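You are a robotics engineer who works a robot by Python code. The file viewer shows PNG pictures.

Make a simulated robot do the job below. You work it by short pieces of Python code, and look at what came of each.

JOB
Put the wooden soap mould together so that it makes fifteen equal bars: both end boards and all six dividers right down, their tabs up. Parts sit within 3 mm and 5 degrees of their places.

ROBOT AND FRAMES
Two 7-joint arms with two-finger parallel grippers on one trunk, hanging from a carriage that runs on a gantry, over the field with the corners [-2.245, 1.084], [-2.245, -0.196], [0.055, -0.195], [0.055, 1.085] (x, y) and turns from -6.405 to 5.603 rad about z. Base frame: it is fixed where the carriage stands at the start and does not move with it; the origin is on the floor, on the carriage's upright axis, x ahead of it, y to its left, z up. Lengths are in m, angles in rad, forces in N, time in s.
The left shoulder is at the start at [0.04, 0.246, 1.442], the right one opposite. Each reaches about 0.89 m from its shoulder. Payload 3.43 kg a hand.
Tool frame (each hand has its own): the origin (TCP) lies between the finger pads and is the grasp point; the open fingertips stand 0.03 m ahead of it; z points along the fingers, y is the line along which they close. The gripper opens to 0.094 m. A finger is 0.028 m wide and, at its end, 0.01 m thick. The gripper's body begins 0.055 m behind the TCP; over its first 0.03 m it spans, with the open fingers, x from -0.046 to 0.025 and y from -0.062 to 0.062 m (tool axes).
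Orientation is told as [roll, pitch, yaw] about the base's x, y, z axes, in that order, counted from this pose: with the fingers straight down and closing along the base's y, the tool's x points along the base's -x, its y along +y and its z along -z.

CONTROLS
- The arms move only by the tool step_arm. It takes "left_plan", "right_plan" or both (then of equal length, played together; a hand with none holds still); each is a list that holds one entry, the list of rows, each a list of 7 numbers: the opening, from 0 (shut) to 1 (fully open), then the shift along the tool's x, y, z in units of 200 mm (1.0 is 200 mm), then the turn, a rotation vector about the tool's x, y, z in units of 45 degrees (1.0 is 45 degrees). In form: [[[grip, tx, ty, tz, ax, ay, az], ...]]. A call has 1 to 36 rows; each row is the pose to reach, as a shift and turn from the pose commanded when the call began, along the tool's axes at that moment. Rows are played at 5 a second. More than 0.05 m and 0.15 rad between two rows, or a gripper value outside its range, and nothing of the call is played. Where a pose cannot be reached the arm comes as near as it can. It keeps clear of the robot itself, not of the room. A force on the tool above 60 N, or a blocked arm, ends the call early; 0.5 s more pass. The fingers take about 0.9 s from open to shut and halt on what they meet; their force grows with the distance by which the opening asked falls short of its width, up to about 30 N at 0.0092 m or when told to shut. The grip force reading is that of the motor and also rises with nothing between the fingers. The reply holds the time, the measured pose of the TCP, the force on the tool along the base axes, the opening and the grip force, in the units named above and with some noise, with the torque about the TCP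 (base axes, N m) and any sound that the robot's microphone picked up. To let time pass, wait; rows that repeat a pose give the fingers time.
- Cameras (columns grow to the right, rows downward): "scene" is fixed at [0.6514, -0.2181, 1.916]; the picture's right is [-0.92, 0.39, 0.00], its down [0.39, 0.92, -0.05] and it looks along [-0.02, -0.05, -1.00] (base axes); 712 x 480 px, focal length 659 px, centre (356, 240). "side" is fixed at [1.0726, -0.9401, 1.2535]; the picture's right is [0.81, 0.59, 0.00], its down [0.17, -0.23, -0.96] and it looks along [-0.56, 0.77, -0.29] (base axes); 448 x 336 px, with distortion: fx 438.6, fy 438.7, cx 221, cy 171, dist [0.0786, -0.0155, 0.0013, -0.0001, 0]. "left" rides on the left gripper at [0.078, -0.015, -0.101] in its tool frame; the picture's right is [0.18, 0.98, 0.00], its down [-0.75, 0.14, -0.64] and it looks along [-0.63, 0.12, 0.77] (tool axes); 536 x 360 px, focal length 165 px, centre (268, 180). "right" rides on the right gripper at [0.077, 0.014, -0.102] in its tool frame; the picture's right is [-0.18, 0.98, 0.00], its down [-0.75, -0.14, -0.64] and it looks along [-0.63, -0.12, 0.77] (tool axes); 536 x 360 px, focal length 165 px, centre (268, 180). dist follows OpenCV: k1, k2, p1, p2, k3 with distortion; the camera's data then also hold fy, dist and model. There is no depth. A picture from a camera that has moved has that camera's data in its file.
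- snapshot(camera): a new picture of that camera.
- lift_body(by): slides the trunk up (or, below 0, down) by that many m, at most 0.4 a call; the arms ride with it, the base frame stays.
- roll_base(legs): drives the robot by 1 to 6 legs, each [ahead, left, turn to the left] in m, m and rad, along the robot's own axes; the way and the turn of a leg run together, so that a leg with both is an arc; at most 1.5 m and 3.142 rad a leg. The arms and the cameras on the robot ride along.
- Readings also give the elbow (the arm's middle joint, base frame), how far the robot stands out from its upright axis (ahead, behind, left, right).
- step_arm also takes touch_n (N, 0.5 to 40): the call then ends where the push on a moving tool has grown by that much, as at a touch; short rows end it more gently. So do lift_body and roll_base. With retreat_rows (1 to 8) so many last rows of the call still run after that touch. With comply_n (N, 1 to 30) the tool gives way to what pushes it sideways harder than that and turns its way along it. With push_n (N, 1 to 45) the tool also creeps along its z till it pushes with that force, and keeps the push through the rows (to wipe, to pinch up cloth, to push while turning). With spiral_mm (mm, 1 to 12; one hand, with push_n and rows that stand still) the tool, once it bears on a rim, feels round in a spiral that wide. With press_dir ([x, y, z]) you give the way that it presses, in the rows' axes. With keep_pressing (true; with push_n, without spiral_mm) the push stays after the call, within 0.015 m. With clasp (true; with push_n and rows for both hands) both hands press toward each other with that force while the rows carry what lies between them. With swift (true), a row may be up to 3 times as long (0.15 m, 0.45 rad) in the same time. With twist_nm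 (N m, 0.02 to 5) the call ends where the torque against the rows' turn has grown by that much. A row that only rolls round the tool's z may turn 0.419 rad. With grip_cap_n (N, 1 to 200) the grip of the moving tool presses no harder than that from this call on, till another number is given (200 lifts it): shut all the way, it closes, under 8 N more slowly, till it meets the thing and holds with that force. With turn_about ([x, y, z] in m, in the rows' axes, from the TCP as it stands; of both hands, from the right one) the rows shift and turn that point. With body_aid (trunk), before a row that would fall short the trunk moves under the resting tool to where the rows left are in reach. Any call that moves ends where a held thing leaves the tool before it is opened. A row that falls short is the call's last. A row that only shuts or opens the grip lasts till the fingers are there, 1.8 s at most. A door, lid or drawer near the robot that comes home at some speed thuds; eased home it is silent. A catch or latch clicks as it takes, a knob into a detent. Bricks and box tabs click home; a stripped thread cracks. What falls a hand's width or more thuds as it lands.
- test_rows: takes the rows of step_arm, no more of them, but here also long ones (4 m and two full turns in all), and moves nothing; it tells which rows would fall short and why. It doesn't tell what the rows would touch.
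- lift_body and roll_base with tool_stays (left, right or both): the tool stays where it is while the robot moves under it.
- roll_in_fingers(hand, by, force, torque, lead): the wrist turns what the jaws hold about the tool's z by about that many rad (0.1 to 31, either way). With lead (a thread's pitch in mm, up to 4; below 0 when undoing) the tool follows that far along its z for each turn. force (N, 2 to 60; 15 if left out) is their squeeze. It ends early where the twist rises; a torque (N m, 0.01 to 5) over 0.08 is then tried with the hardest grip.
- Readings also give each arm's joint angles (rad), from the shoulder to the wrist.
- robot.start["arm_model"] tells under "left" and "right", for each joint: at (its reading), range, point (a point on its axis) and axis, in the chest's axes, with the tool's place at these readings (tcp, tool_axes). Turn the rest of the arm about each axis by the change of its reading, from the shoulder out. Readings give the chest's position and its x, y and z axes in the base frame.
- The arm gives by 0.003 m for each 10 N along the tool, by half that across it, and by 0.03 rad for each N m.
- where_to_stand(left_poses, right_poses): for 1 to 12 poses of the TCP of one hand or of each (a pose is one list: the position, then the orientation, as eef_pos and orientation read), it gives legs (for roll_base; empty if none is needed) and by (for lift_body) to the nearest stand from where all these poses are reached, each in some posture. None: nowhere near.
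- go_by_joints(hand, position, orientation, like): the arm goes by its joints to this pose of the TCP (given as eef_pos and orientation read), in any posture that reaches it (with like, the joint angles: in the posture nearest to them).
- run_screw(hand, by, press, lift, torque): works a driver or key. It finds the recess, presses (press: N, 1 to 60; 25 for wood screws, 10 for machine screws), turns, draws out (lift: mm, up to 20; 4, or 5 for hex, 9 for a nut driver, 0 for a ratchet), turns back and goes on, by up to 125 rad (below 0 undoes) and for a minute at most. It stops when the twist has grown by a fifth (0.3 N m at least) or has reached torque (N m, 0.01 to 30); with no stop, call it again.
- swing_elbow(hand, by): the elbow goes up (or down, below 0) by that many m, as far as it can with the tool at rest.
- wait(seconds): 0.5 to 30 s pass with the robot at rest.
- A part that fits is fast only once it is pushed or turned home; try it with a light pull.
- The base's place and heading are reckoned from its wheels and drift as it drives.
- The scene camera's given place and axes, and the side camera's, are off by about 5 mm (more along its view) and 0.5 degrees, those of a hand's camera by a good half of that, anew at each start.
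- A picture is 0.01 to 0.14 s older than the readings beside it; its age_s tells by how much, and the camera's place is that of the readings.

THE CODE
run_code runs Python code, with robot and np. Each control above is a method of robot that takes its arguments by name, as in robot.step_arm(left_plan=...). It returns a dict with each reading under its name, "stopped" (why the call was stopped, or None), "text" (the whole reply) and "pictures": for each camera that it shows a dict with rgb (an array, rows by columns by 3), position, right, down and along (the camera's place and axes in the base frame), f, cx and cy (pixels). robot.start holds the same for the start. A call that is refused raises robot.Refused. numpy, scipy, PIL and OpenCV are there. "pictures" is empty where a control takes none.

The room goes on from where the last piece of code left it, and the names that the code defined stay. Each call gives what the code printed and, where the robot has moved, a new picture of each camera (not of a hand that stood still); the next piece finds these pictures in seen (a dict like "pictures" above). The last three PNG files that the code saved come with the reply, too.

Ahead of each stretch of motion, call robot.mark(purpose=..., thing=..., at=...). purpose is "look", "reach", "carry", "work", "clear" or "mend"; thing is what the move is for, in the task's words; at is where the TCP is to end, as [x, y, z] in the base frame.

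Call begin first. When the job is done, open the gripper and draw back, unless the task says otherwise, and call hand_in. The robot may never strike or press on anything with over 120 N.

Request:
begin()

```text
The code runs in /workdir/runs/start0.
time_s: 0.0
left_eef_pos: [0.5372, -0.0065, 1.1092]
left_orientation: [0.001, -0.001, 0.001]
left_force: [0.0, -0.7, 0.2]
left_moment: [0.0, 0.01, -0.02]
left_gripper_width: 0.094
left_finger_force: 0.1
left_joint angles: [0.565, -0.22, -0.483, 1.398, 0.208, -2.002, 0.332]
left_elbow: [0.2393, 0.1577, 1.1798]
right_eef_pos: [0.355, -0.3421, 1.1737]
right_orientation: [0.0, 0.0, -0.001]
right_force: [0.0, -1.2, 0.9]
right_moment: [-0.01, 0.01, 0.0]
right_gripper_width: 0.0939
right_finger_force: 0.0
right_joint angles: [-0.579, 2.258, 0.272, 2.295, -0.895, 0.164, 2.651]
right_elbow: [0.188, -0.506, 1.6124]
trunk travel left (down, up): [-0.595, 0.186]
robot x, y, heading: [0.0029, -0.0037, -0.002]
stands out: [0.586, 0.094, 0.315, 0.587]
chest position: [-0.0002, 0.0, 1.4418]
chest axes: [[1.0, 0.0, 0.0], [0.0, 1.0, 0.0], [0.0, 0.0, 1.0]]
at 0 s; pictures: scene, right, left, side
```

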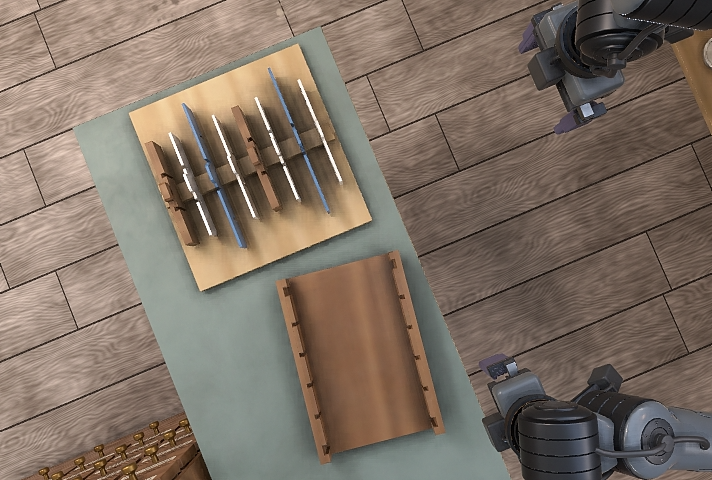

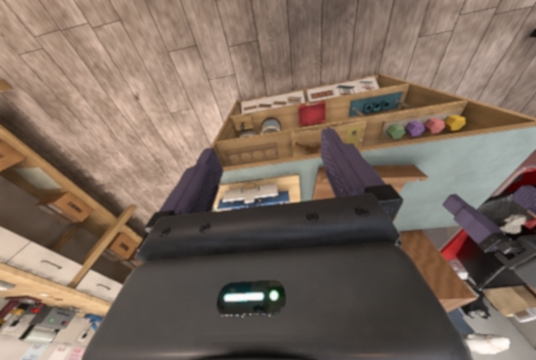

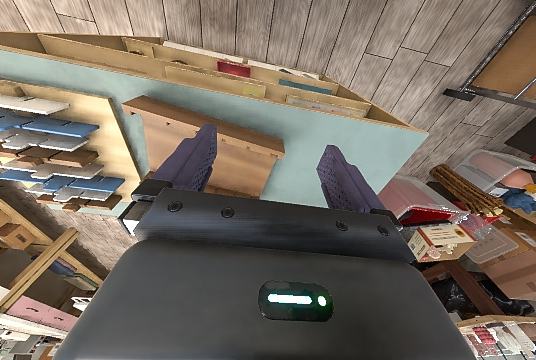

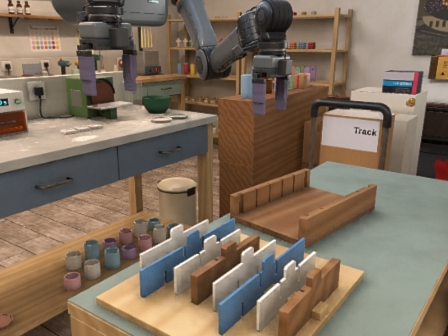

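```python
from PIL import Image
import cv2, json
print(robot.start.keys())
for k,v in robot.start.items():
    if k not in('pictures','text'): print(k,v)
P=robot.start['pictures']
for k,v in P.items():
    print(k,{a:b for a,b in v.items() if a!='rgb'})
def crop(p,box,s,name):
    im=Image.fromarray(p['rgb'] if isinstance(p,dict) else p).crop(box)
    im=im.resize((im.width*s,im.height*s),Image.BICUBIC); im.save(name)
crop(P['scene'],(120,30,390,300),4,'a.png')
crop(P['scene'],(255,235,465,475),4,'b.png')
crop(P['side'],(90,155,400,336),4,'c.png')
```

```text
dict_keys(['stopped', 'text', 'time_s', 'left_eef_pos', 'left_orientation', 'left_force', 'left_moment', 'left_gripper_width', 'left_finger_force', 'left_joint angles', 'left_elbow', 'right_eef_pos', 'right_orientation', 'right_force', 'right_moment', 'right_gripper_width', 'right_finger_force', 'right_joint angles', 'right_elbow', 'trunk travel left (down, up)', 'robot x, y, heading', 'stands out', 'chest position', 'chest axes', 'pictures', 'arm_model'])
stopped None
time_s 0.0
left_eef_pos [0.5372, -0.0065, 1.1092]
left_orientation [0.001, -0.001, 0.001]
left_force [0.0, -0.7, 0.2]
left_moment [0.0, 0.01, -0.02]
left_gripper_width 0.094
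left_finger_force 0.1
left_joint angles [0.565, -0.22, -0.483, 1.398, 0.208, -2.002, 0.332]
left_elbow [0.2393, 0.1577, 1.1798]
right_eef_pos [0.355, -0.3421, 1.1737]
right_orientation [0.0, 0.0, -0.001]
right_force [0.0, -1.2, 0.9]
right_moment [-0.01, 0.01, 0.0]
right_gripper_width 0.0939
right_finger_force 0.0
right_joint angles [-0.579, 2.258, 0.272, 2.295, -0.895, 0.164, 2.651]
right_elbow [0.188, -0.506, 1.6124]
trunk travel left (down, up) [-0.595, 0.186]
robot x, y, heading [0.0029, -0.0037, -0.002]
stands out [0.586, 0.094, 0.315, 0.587]
chest position [-0.0002, 0.0, 1.4418]
chest axes [[1.0, 0.0, 0.0], [0.0, 1.0, 0.0], [0.0, 0.0, 1.0]]
arm_model {'left': {'at': [0.56461, -0.21904, -0.48328, 1.39783, 0.20752, -2.00189, 0.33161], 'range': [[-1.15192, 2.96706], [-0.40143, 2.56563], [-2.56563, 2.56563], [0.03491, 2.51327], [-1.46608, 1.46608], [-2.00713, 2.00713], [-3.00197, 3.00197]], 'point': [[0.04, 0.1732, 0.0], [0.04, 0.2462, 0.0], [0.0931, 0.2241, -0.0838], [0.2387, 0.1584, -0.2619], [0.47, 0.017, -0.1745], [0.5371, -0.0061, -0.1419], [0.5371, -0.0061, -0.1969]], 'axis': [[0.0, -1.0, 0.0], [0.8448, 0.0, 0.5352], [-0.5224, 0.2174, 0.8246], [-0.4956, -0.8643, -0.0861], [-0.3951, 0.136, 0.9085], [-0.3255, -0.9455, 0.0], [0.0, 0.0, 1.0]], 'slides': [False, False, False, False, False, False, False], 'tcp': [0.5371, -0.0061, -0.3319], 'tool_axes': [[-1.0, 0.0, 0.0], [0.0, 1.0, 0.0], [0.0, 0.0, -1.0]]}, 'right': {'at': [-0.57945, 2.25846, 0.27297, 2.29581, -0.89588, 0.16406, 2.65116], 'range': [[-1.15192, 2.96706], [-0.40143, 2.56563], [-2.56563, 2.56563], [0.03491, 2.51327], [-1.46608, 1.46608], [-2.00713, 2.00713], [-3.00197, 3.00197]], 'point': [[0.04, -0.1732, 0.0], [0.04, -0.2462, 0.0], [0.0753, -0.3247, 0.054], [0.1865, -0.5026, 0.1689], [0.3434, -0.3359, -0.0004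], [0.3546, -0.3419, -0.0776], [0.3546, -0.3419, -0.1326]], 'axis': [[0.0, -1.0, 0.0], [-0.8368, 0.0, 0.5476], [0.3476, -0.7727, 0.5311], [0.1819, 0.6113, 0.7702], [0.8701, -0.4649, 0.1635], [0.4713, 0.882, 0.0], [0.0001, -0.0001, -1.0]], 'slides': [False, False, False, False, False, False, False], 'tcp': [0.3547, -0.3419, -0.2676], 'tool_axes': [[-1.0, 0.0004, -0.0001], [0.0004, 1.0, -0.0001], [0.0001, -0.0001, -1.0]]}}
scene {'position': array([ 0.6514, -0.2181,  1.916 ]), 'right': array([-0.9212,  0.3891,  0.    ]), 'down': array([ 0.3885,  0.9198, -0.0544]), 'along': array([-0.0212, -0.0502, -0.9985]), 'f': 659.4, 'cx': 356.0, 'cy': 240.0, 'age_s': 0.075}
right {'position': array([ 0.2777, -0.3283,  1.2758]), 'right': array([ 1.838e-01,  9.829e-01, -6.000e-04]), 'down': array([ 0.7541, -0.1406,  0.6416]), 'along': array([ 0.6306, -0.1183, -0.767 ]), 'f': 164.7, 'cx': 268.0, 'cy': 180.0, 'age_s': 0.043}
left {'position': array([ 0.4585, -0.0215,  1.212 ]), 'right': array([-1.834e-01,  9.830e-01,  2.000e-04]), 'down': array([0.7533, 0.1405, 0.6425]), 'along': array([ 0.6317,  0.118 , -0.7662]), 'f': 164.7, 'cx': 268.0, 'cy': 180.0, 'age_s': 0.052}
side {'position': array([ 1.0726, -0.9401,  1.2535]), 'right': array([0.8074, 0.5901, 0.    ]), 'down': array([ 0.1714, -0.2345, -0.9569]), 'along': array([-0.5646,  0.7725, -0.2905]), 'f': 438.6, 'cx': 221.0, 'cy': 171.0, 'fy': 438.7, 'dist': array([ 0.0786, -0.0155,  0.0013, -0.0001,  0.    ]), 'model': 'radial', 'age_s': 0.057}
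at 0 s; pictures: a.png, b.png, c.png
```

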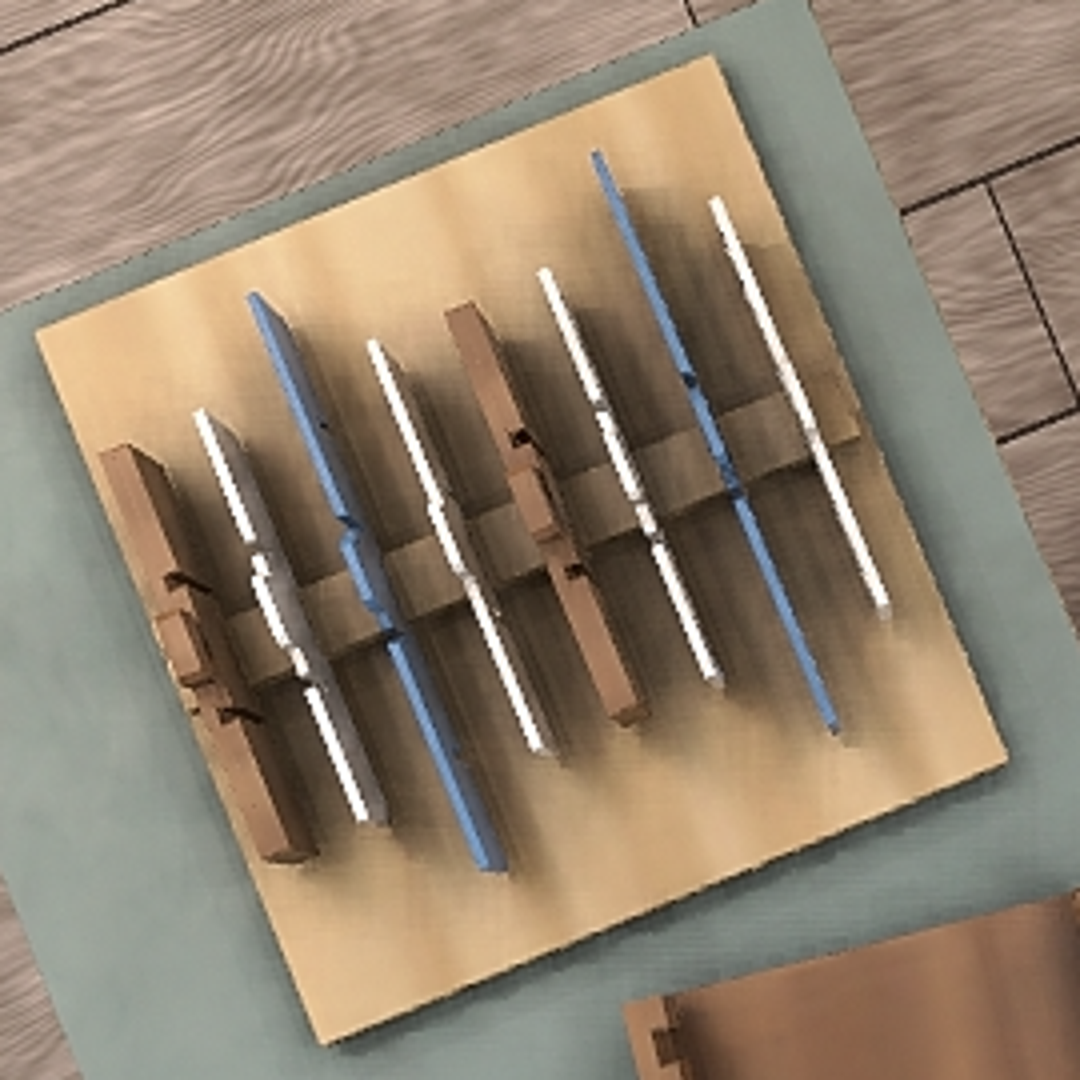

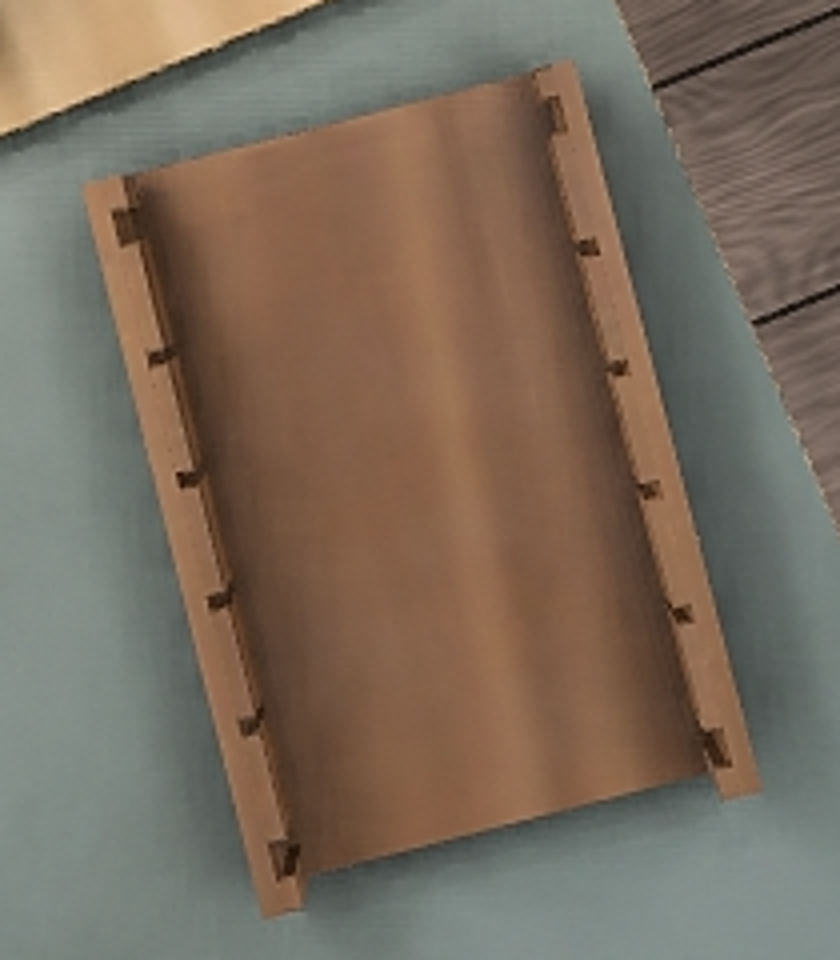

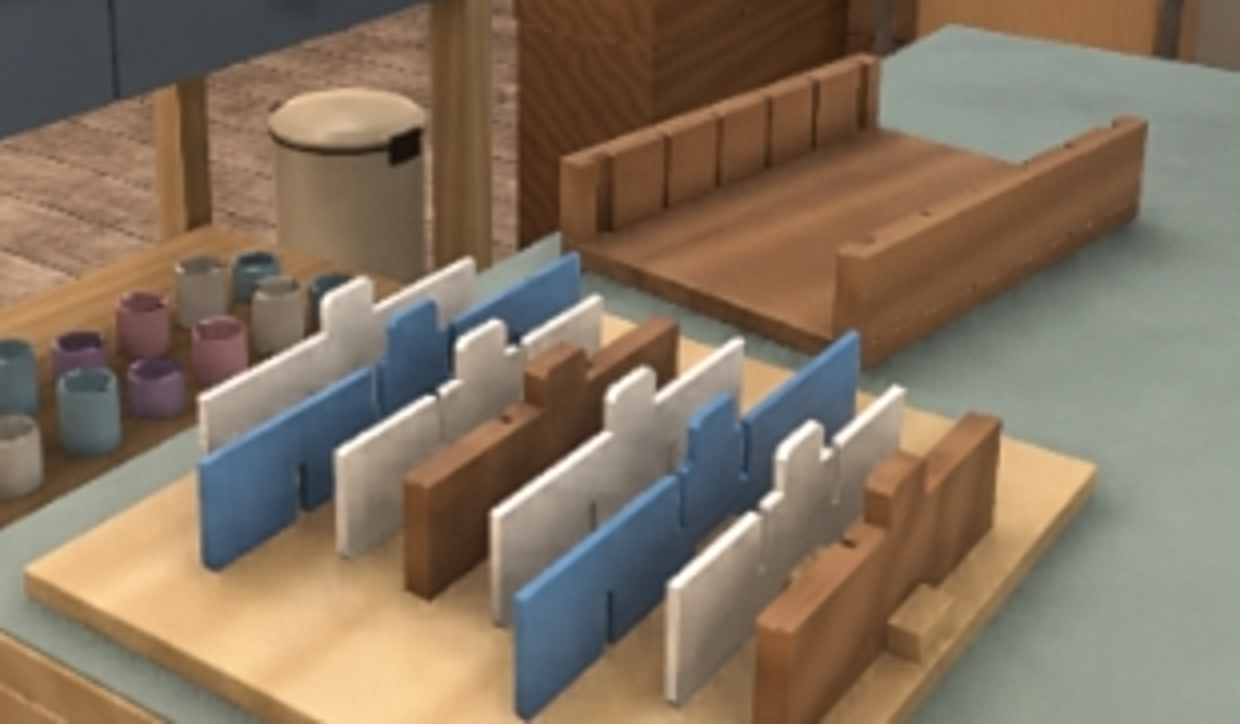

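```python
def avg(cam,n=8):
    ims=[];
    for i in range(n):
        r=robot.snapshot(camera=cam); p=r['pictures'][cam]; ims.append(p['rgb'].astype(float))
    p=dict(p); p['f32']=np.mean(ims,0); p['rgb']=np.clip(p['f32']+.5,0,255).astype(np.uint8); p['std']=np.std(ims,0).mean()
    return p
S0={c:avg(c,10) for c in['scene','side','left','right']}
for c in S0: print(c,S0[c]['std'])
def crop(p,box,s,name,gain=1.0,gamma=1.0):
    a=p['rgb'] if isinstance(p,dict) else p
    a=(np.clip((a/255.*gain),0,1)**gamma*255).astype(np.uint8)
    im=Image.fromarray(a).crop(box)
    im=im.resize((im.width*s,im.height*s),Image.LANCZOS); im.save(name)
crop(S0['scene'],(135,95,295,255),7,'a.png',1.2,0.8)
crop(S0['side'],(130,205,350,336),6,'b.png',1.2,0.8)
crop(S0['left'],(0,70,300,230),5,'c.png')
```

```text
scene 0.7051097451639073
side 0.7121432619636628
left 4.049349382119141
right 4.706771055535483
at 0 s; pictures: a.png, b.png, c.png
```

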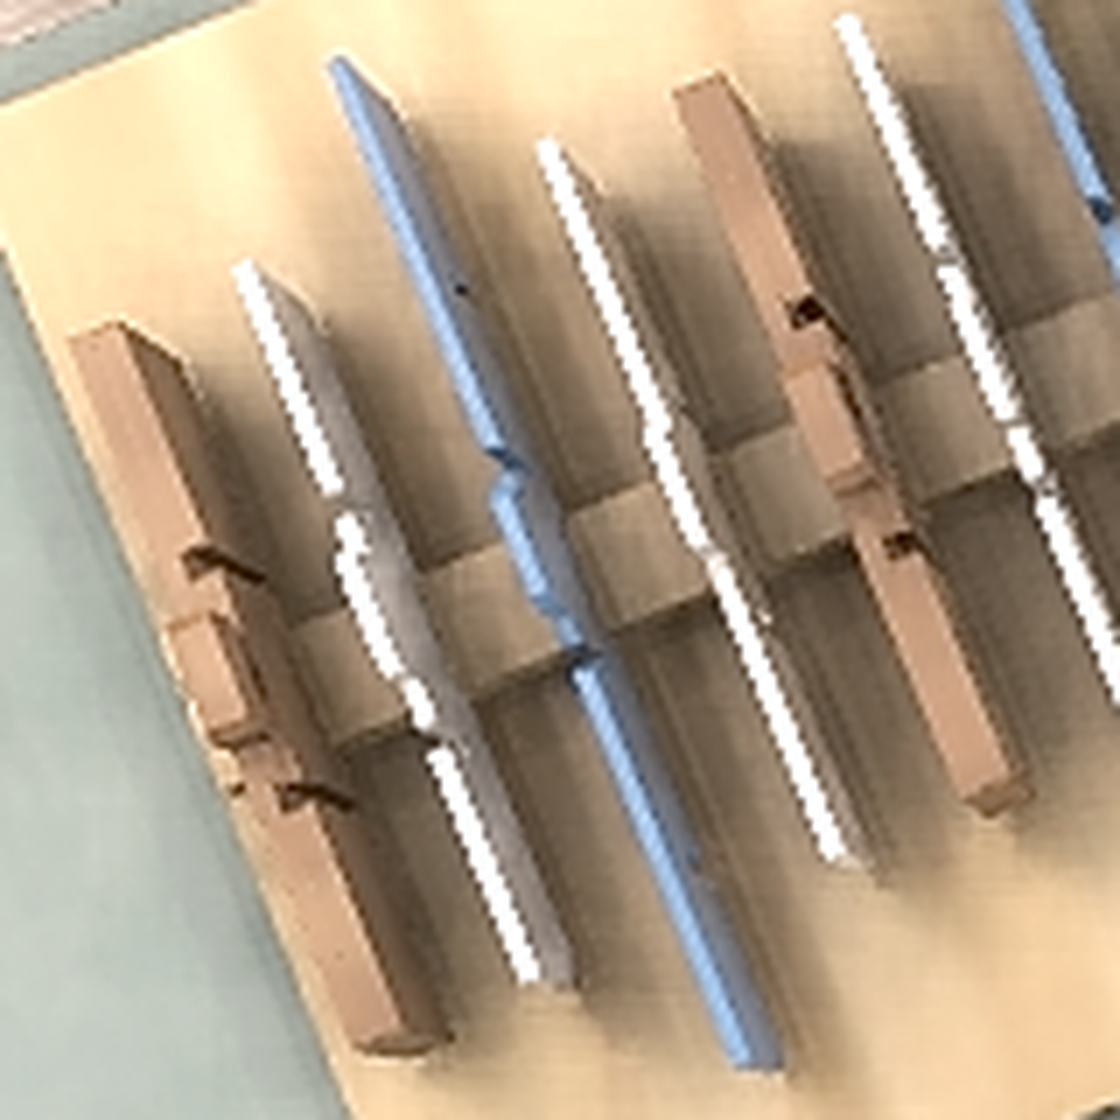

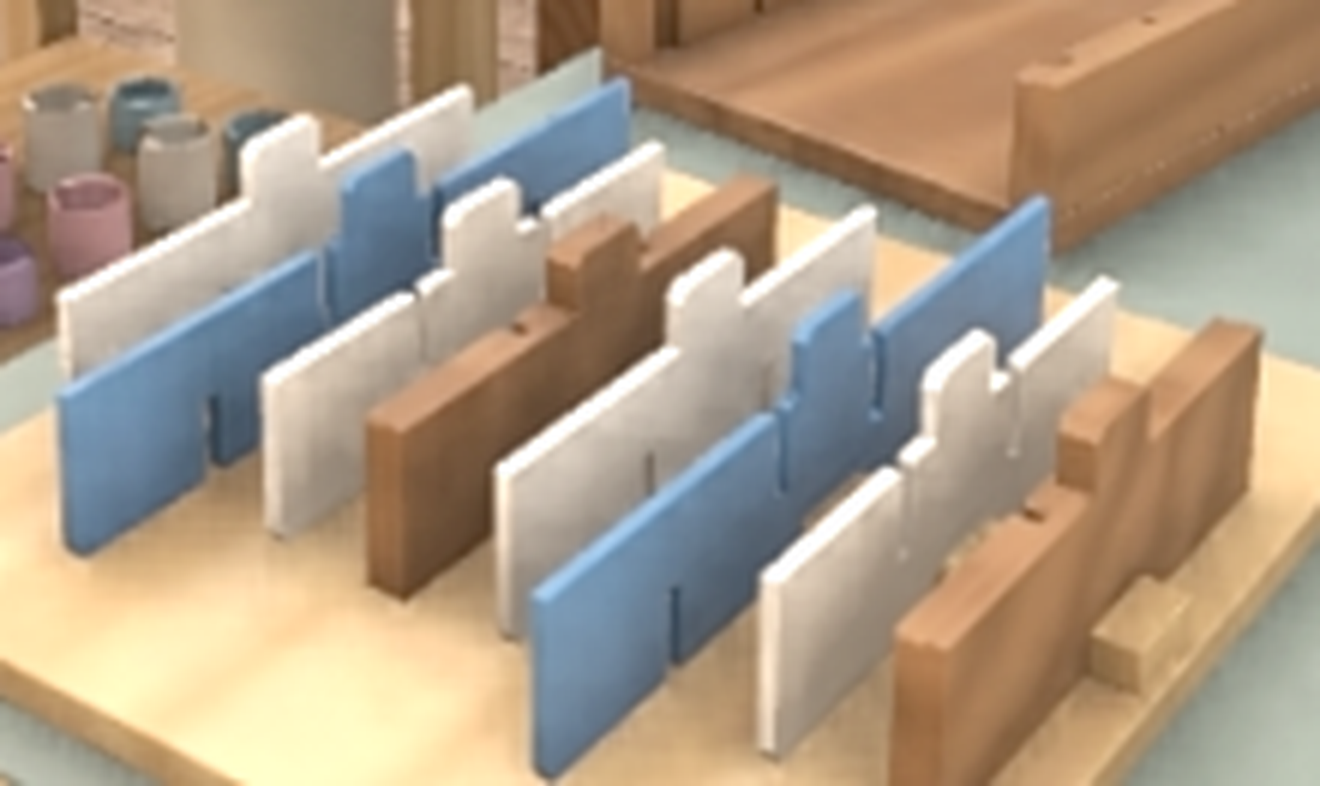

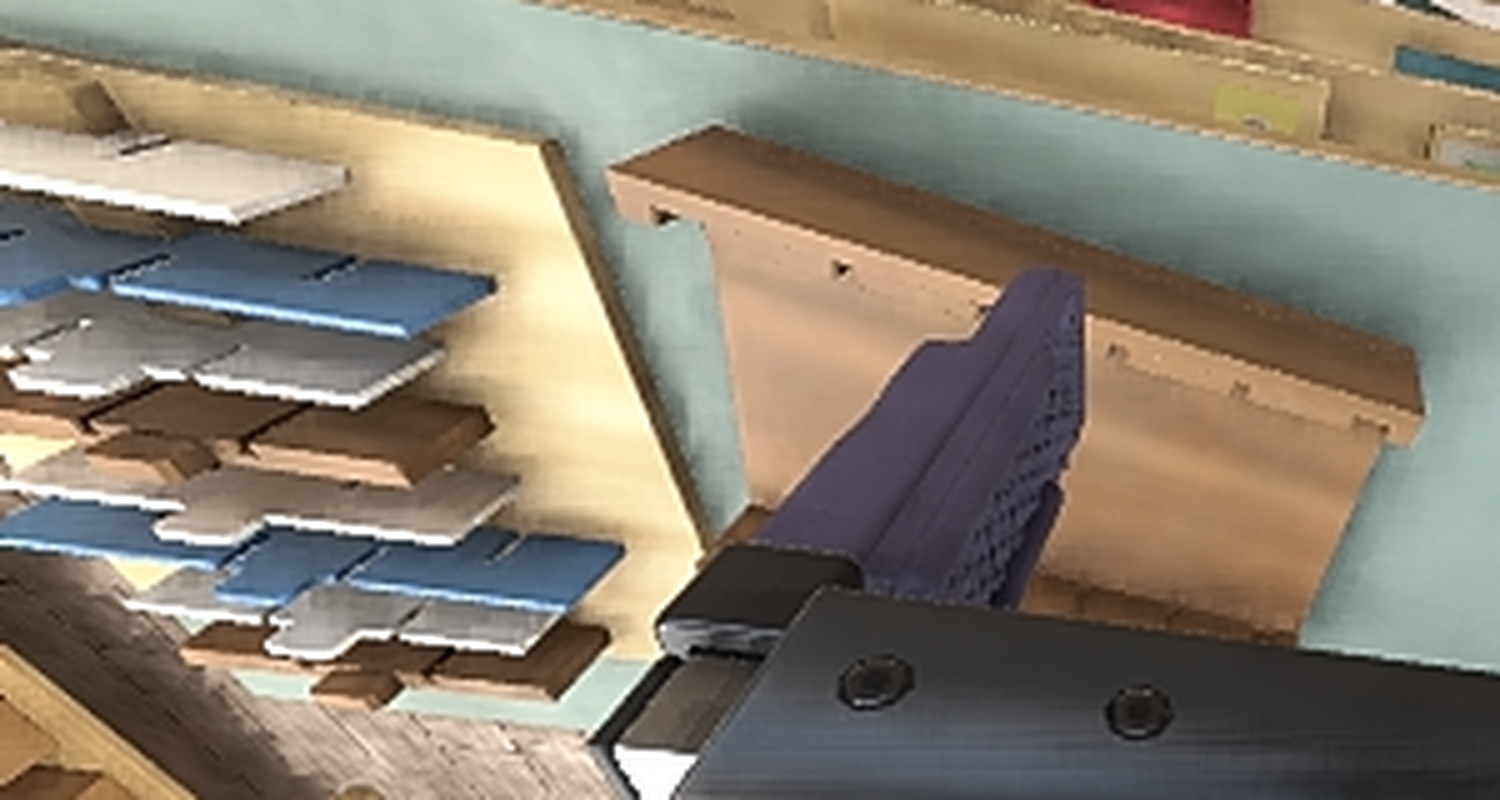

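```python
from scipy.spatial.transform import Rotation as Rot
from scipy.optimize import least_squares
def camR(p):
    R=np.array([p['right'],p['down'],p['along']],float)
    u,_,vt=np.linalg.svd(R); return u@vt
def proj(p,X):
    X=np.atleast_2d(np.array(X,float)); c=(X-np.array(p['position']))@camR(p).T
    x=c[:,0]/c[:,2]; y=c[:,1]/c[:,2]
    if 'dist' in p and p['dist'] is not None:
        k1,k2,p1,p2,k3=p['dist']; r2=x*x+y*y; f=1+k1*r2+k2*r2**2+k3*r2**3
        x,y=x*f+2*p1*x*y+p2*(r2+2*x*x), y*f+p1*(r2+2*y*y)+2*p2*x*y
    return np.stack([p['cx']+p['f']*x,p['cy']+p.get('fy',p['f'])*y],1)
def ray(p,uv):
    x=(uv[0]-p['cx'])/p['f']; y=(uv[1]-p['cy'])/p.get('fy',p['f'])
    if 'dist' in p and p['dist'] is not None:
        q=cv2.undistortPoints(np.array([[[x,y]]],float),np.eye(3),np.array(p['dist'],float))[0,0]; x,y=q
    d=camR(p).T@np.array([x,y,1.]); return np.array(p['position'],float),d/np.linalg.norm(d)
def onz(p,uv,z):
    o,d=ray(p,uv); return o+d*(z-o[2])/d[2]
def tri(obs):
    A=np.zeros((3,3));b=np.zeros(3);rs=[ray(p,uv) for p,uv in obs]
    for o,d in rs:
        M=np.eye(3)-np.outer(d,d);A+=M;b+=M@o
    X=np.linalg.solve(A,b); return X,[np.linalg.norm(np.cross(X-o,d)) for o,d in rs]
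np.set_printoptions(precision=4,suppress=True,linewidth=160)
sc,sd,lf=S0['scene'],S0['side'],S0['left']
print(tri([(sc,(398.75,250)),(sd,(230,194.5))]), tri([(sc,(398.75,250)),(lf,(608/5,70+172/5))]))
print(tri([(sc,(276.25,280.75)),(sd,(304.5,219.5))]))
print(tri([(sc,(320.75,464.5)),(sd,(376.75,185))]))
print(tri([(sc,(445.5,433.25)),(sd,(305.5,168.25))]),tri([(sc,(445.5,433.25)),(lf,(1425/5,70+412/5))]))
# rack corners
print(tri([(sc,(120+714/4,30+55/4)),(sd,(90+25/4,155+573/4))]))
print(tri([(sc,(120+325/4,30+1044/4)),(sd,(90+1097/4,155+467/4))]))
print(tri([(sc,(120+1008/4,30+760/4)),(lf,(540/5,70+145/5))]))
# blue ends
print(tri([(sc,(135+338/7,95+60/7)),(sd,(130+540/6,205+595/6))]))
print(tri([(sc,(135+740/7,95+1065/7)),(sd,(130+1040/6,205+197/6))]))
print(tri([(sc,(135+245/7,95+262/7)),(sd,(130+770/6,205+575/6))]))
print(tri([(sc,(135+530/7,95+980/7)),(sd,(130+1110/6,205+280/6))]))
crop(S0['scene'],(265,240,455,360),7,'a.png',1.3,0.8)
crop(S0['scene'],(275,355,455,475),7,'b.png',1.3,0.8)
crop(S0['side'],(220,160,390,255),8,'c.png',1.3,0.8)
```

```text
(array([ 0.5774, -0.2293,  0.939 ]), [np.float64(0.0007789867870990222), np.float64(0.000778986787098917)]) (array([ 0.5758, -0.2303,  0.9397]), [np.float64(0.002705262583596775), np.float64(0.002705262583596932)])
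(array([ 0.7618, -0.2579,  0.9394]), [np.float64(0.0010684131591825127), np.float64(0.0010684131591826307)])
(array([0.804 , 0.0139, 0.9395]), [np.float64(0.0013700424208298435), np.float64(0.0013700424208299615)])
(array([0.619 , 0.0436, 0.9385]), [np.float64(0.0013938402815164234), np.float64(0.0013938402815164826)]) (array([0.6196, 0.0457, 0.9236]), [np.float64(0.002457812386013935), np.float64(0.002457812386014009)])
(array([ 0.5927, -0.5918,  0.8891]), [np.float64(0.000539064250916347), np.float64(0.0005390642509161722)])
(array([ 0.8822, -0.2898,  0.8905]), [np.float64(0.0007102548772250197), np.float64(0.0007102548772250717)])
(array([ 0.592 , -0.2903,  0.8889]), [np.float64(0.0028392295428832357), np.float64(0.0028392295428830996)])
(array([ 0.7905, -0.5572,  0.9371]), [np.float64(0.0006358523681951995), np.float64(0.0006358523681951632)])
(array([ 0.7918, -0.3245,  0.9373]), [np.float64(0.0008661405460593924), np.float64(0.0008661405460597783)])
(array([ 0.8254, -0.5241,  0.9378]), [np.float64(0.0008104139411015537), np.float64(0.0008104139411017731)])
(array([ 0.8268, -0.3582,  0.9371]), [np.float64(2.8825176505465066e-05), np.float64(2.882517650536144e-05)])
at 0 s; pictures: a.png, b.png, c.png
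```

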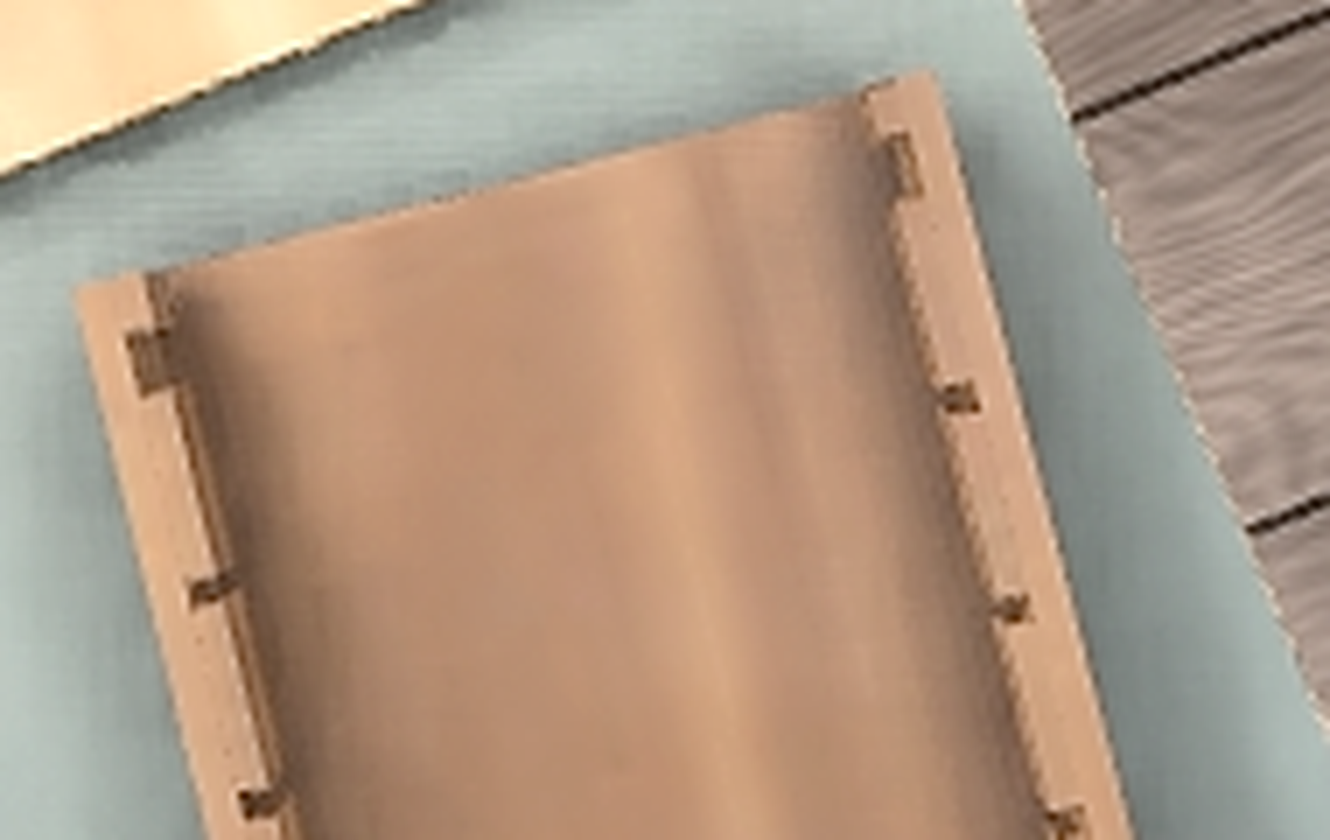

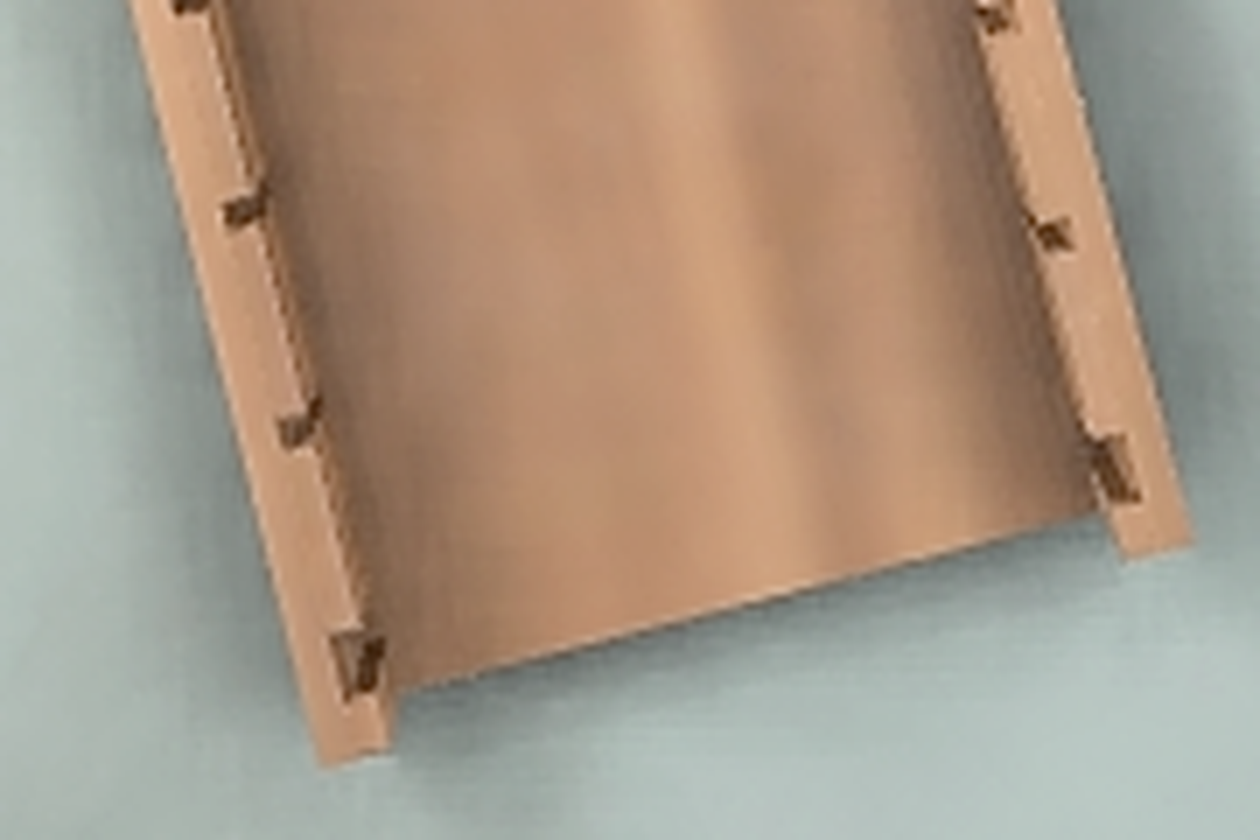

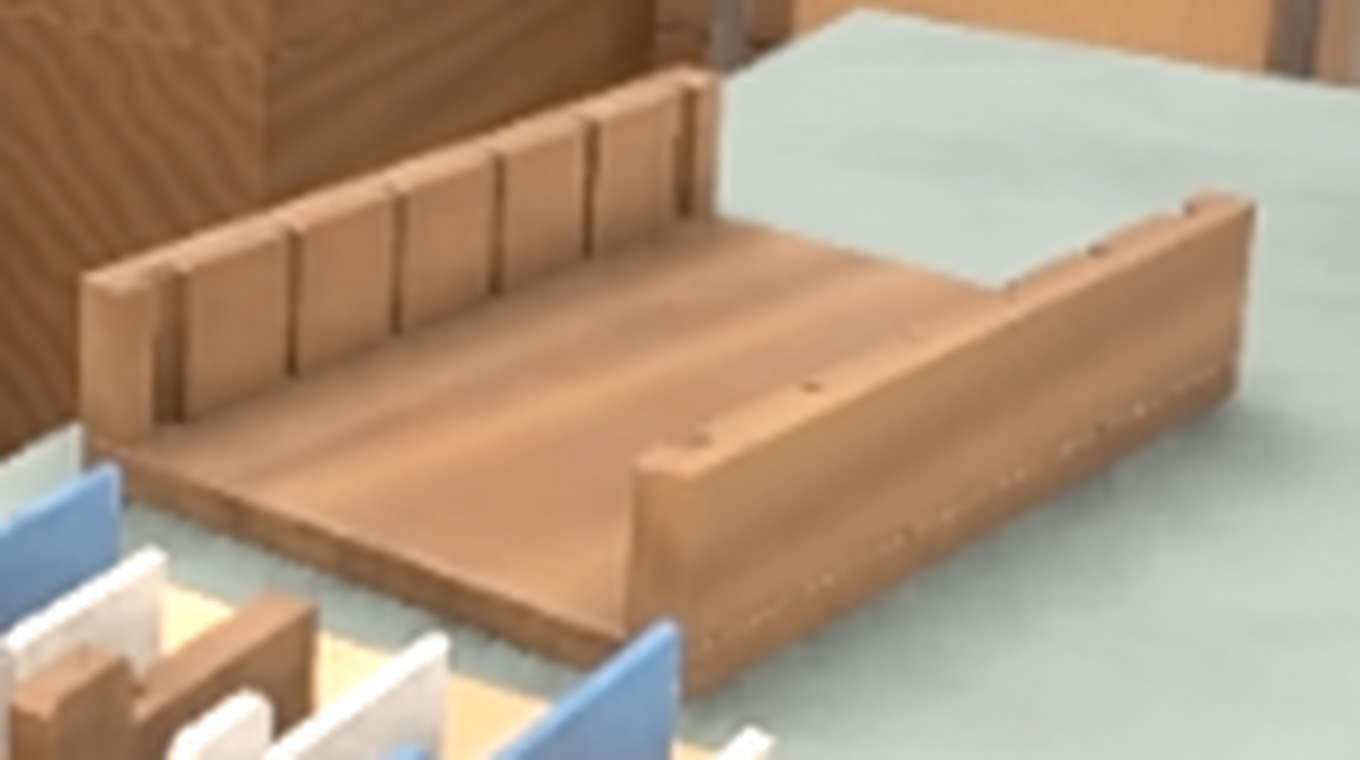

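```python
r=robot.snapshot(camera='left'); print([k for k in r.keys()]); print(r['text'])
def poses(yp):
    L=[]
    for x in(0.615,0.862): L.append([x,-0.44,0.965,0,0,yp])
    L.append([0.862,-0.44,1.06,0,0,yp])
    L+= [[0.672,-0.225,0.965,0,0,-0.154],[0.709,0.01,0.965,0,0,-0.154],[0.709,0.01,1.06,0,0,-0.154],[0.717,-0.11,0.965,0,0,yp-0.154]]
    return L
for yp in(1.571,-1.571):
  for h in('left','right'):
    try:
        r=robot.where_to_stand(**{h+'_poses':poses(yp)}); print(h,yp,{k:v for k,v in r.items() if k in('legs','by','text')})
    except Exception as e: print(e)
crop(S0['right'],(130,60,460,260),4,'a.png')
crop(S0['left'],(100,60,430,260),4,'b.png')
crop(S0['side'],(0,0,448,336),3,'c.png')
```

```text
['stopped', 'text', 'taken', 'pictures']
taken
left 1.571 {'text': 'legs: [[0.0551, -0.1922, 0.0], [0.0, 0.0, -1.571]]\nby: -0.3', 'legs': [[0.0551, -0.1922, 0.0], [0.0, 0.0, -1.571]], 'by': -0.3}
right 1.571 {'text': 'legs: [[0.0551, -0.1922, 0.0], [0.0, 0.0, 1.047]]\nby: -0.2', 'legs': [[0.0551, -0.1922, 0.0], [0.0, 0.0, 1.047]], 'by': -0.2}
left -1.571 {'text': 'legs: [[0.0551, -0.1922, 0.0], [0.0, 0.0, -1.571]]\nby: -0.3', 'legs': [[0.0551, -0.1922, 0.0], [0.0, 0.0, -1.571]], 'by': -0.3}
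right -1.571 {'text': 'legs: [[0.0551, -0.1922, 0.0], [0.0, 0.0, 1.047]]\nby: -0.2', 'legs': [[0.0551, -0.1922, 0.0], [0.0, 0.0, 1.047]], 'by': -0.2}
at 0 s; pictures: scene, side, a.png, b.png, c.png
```

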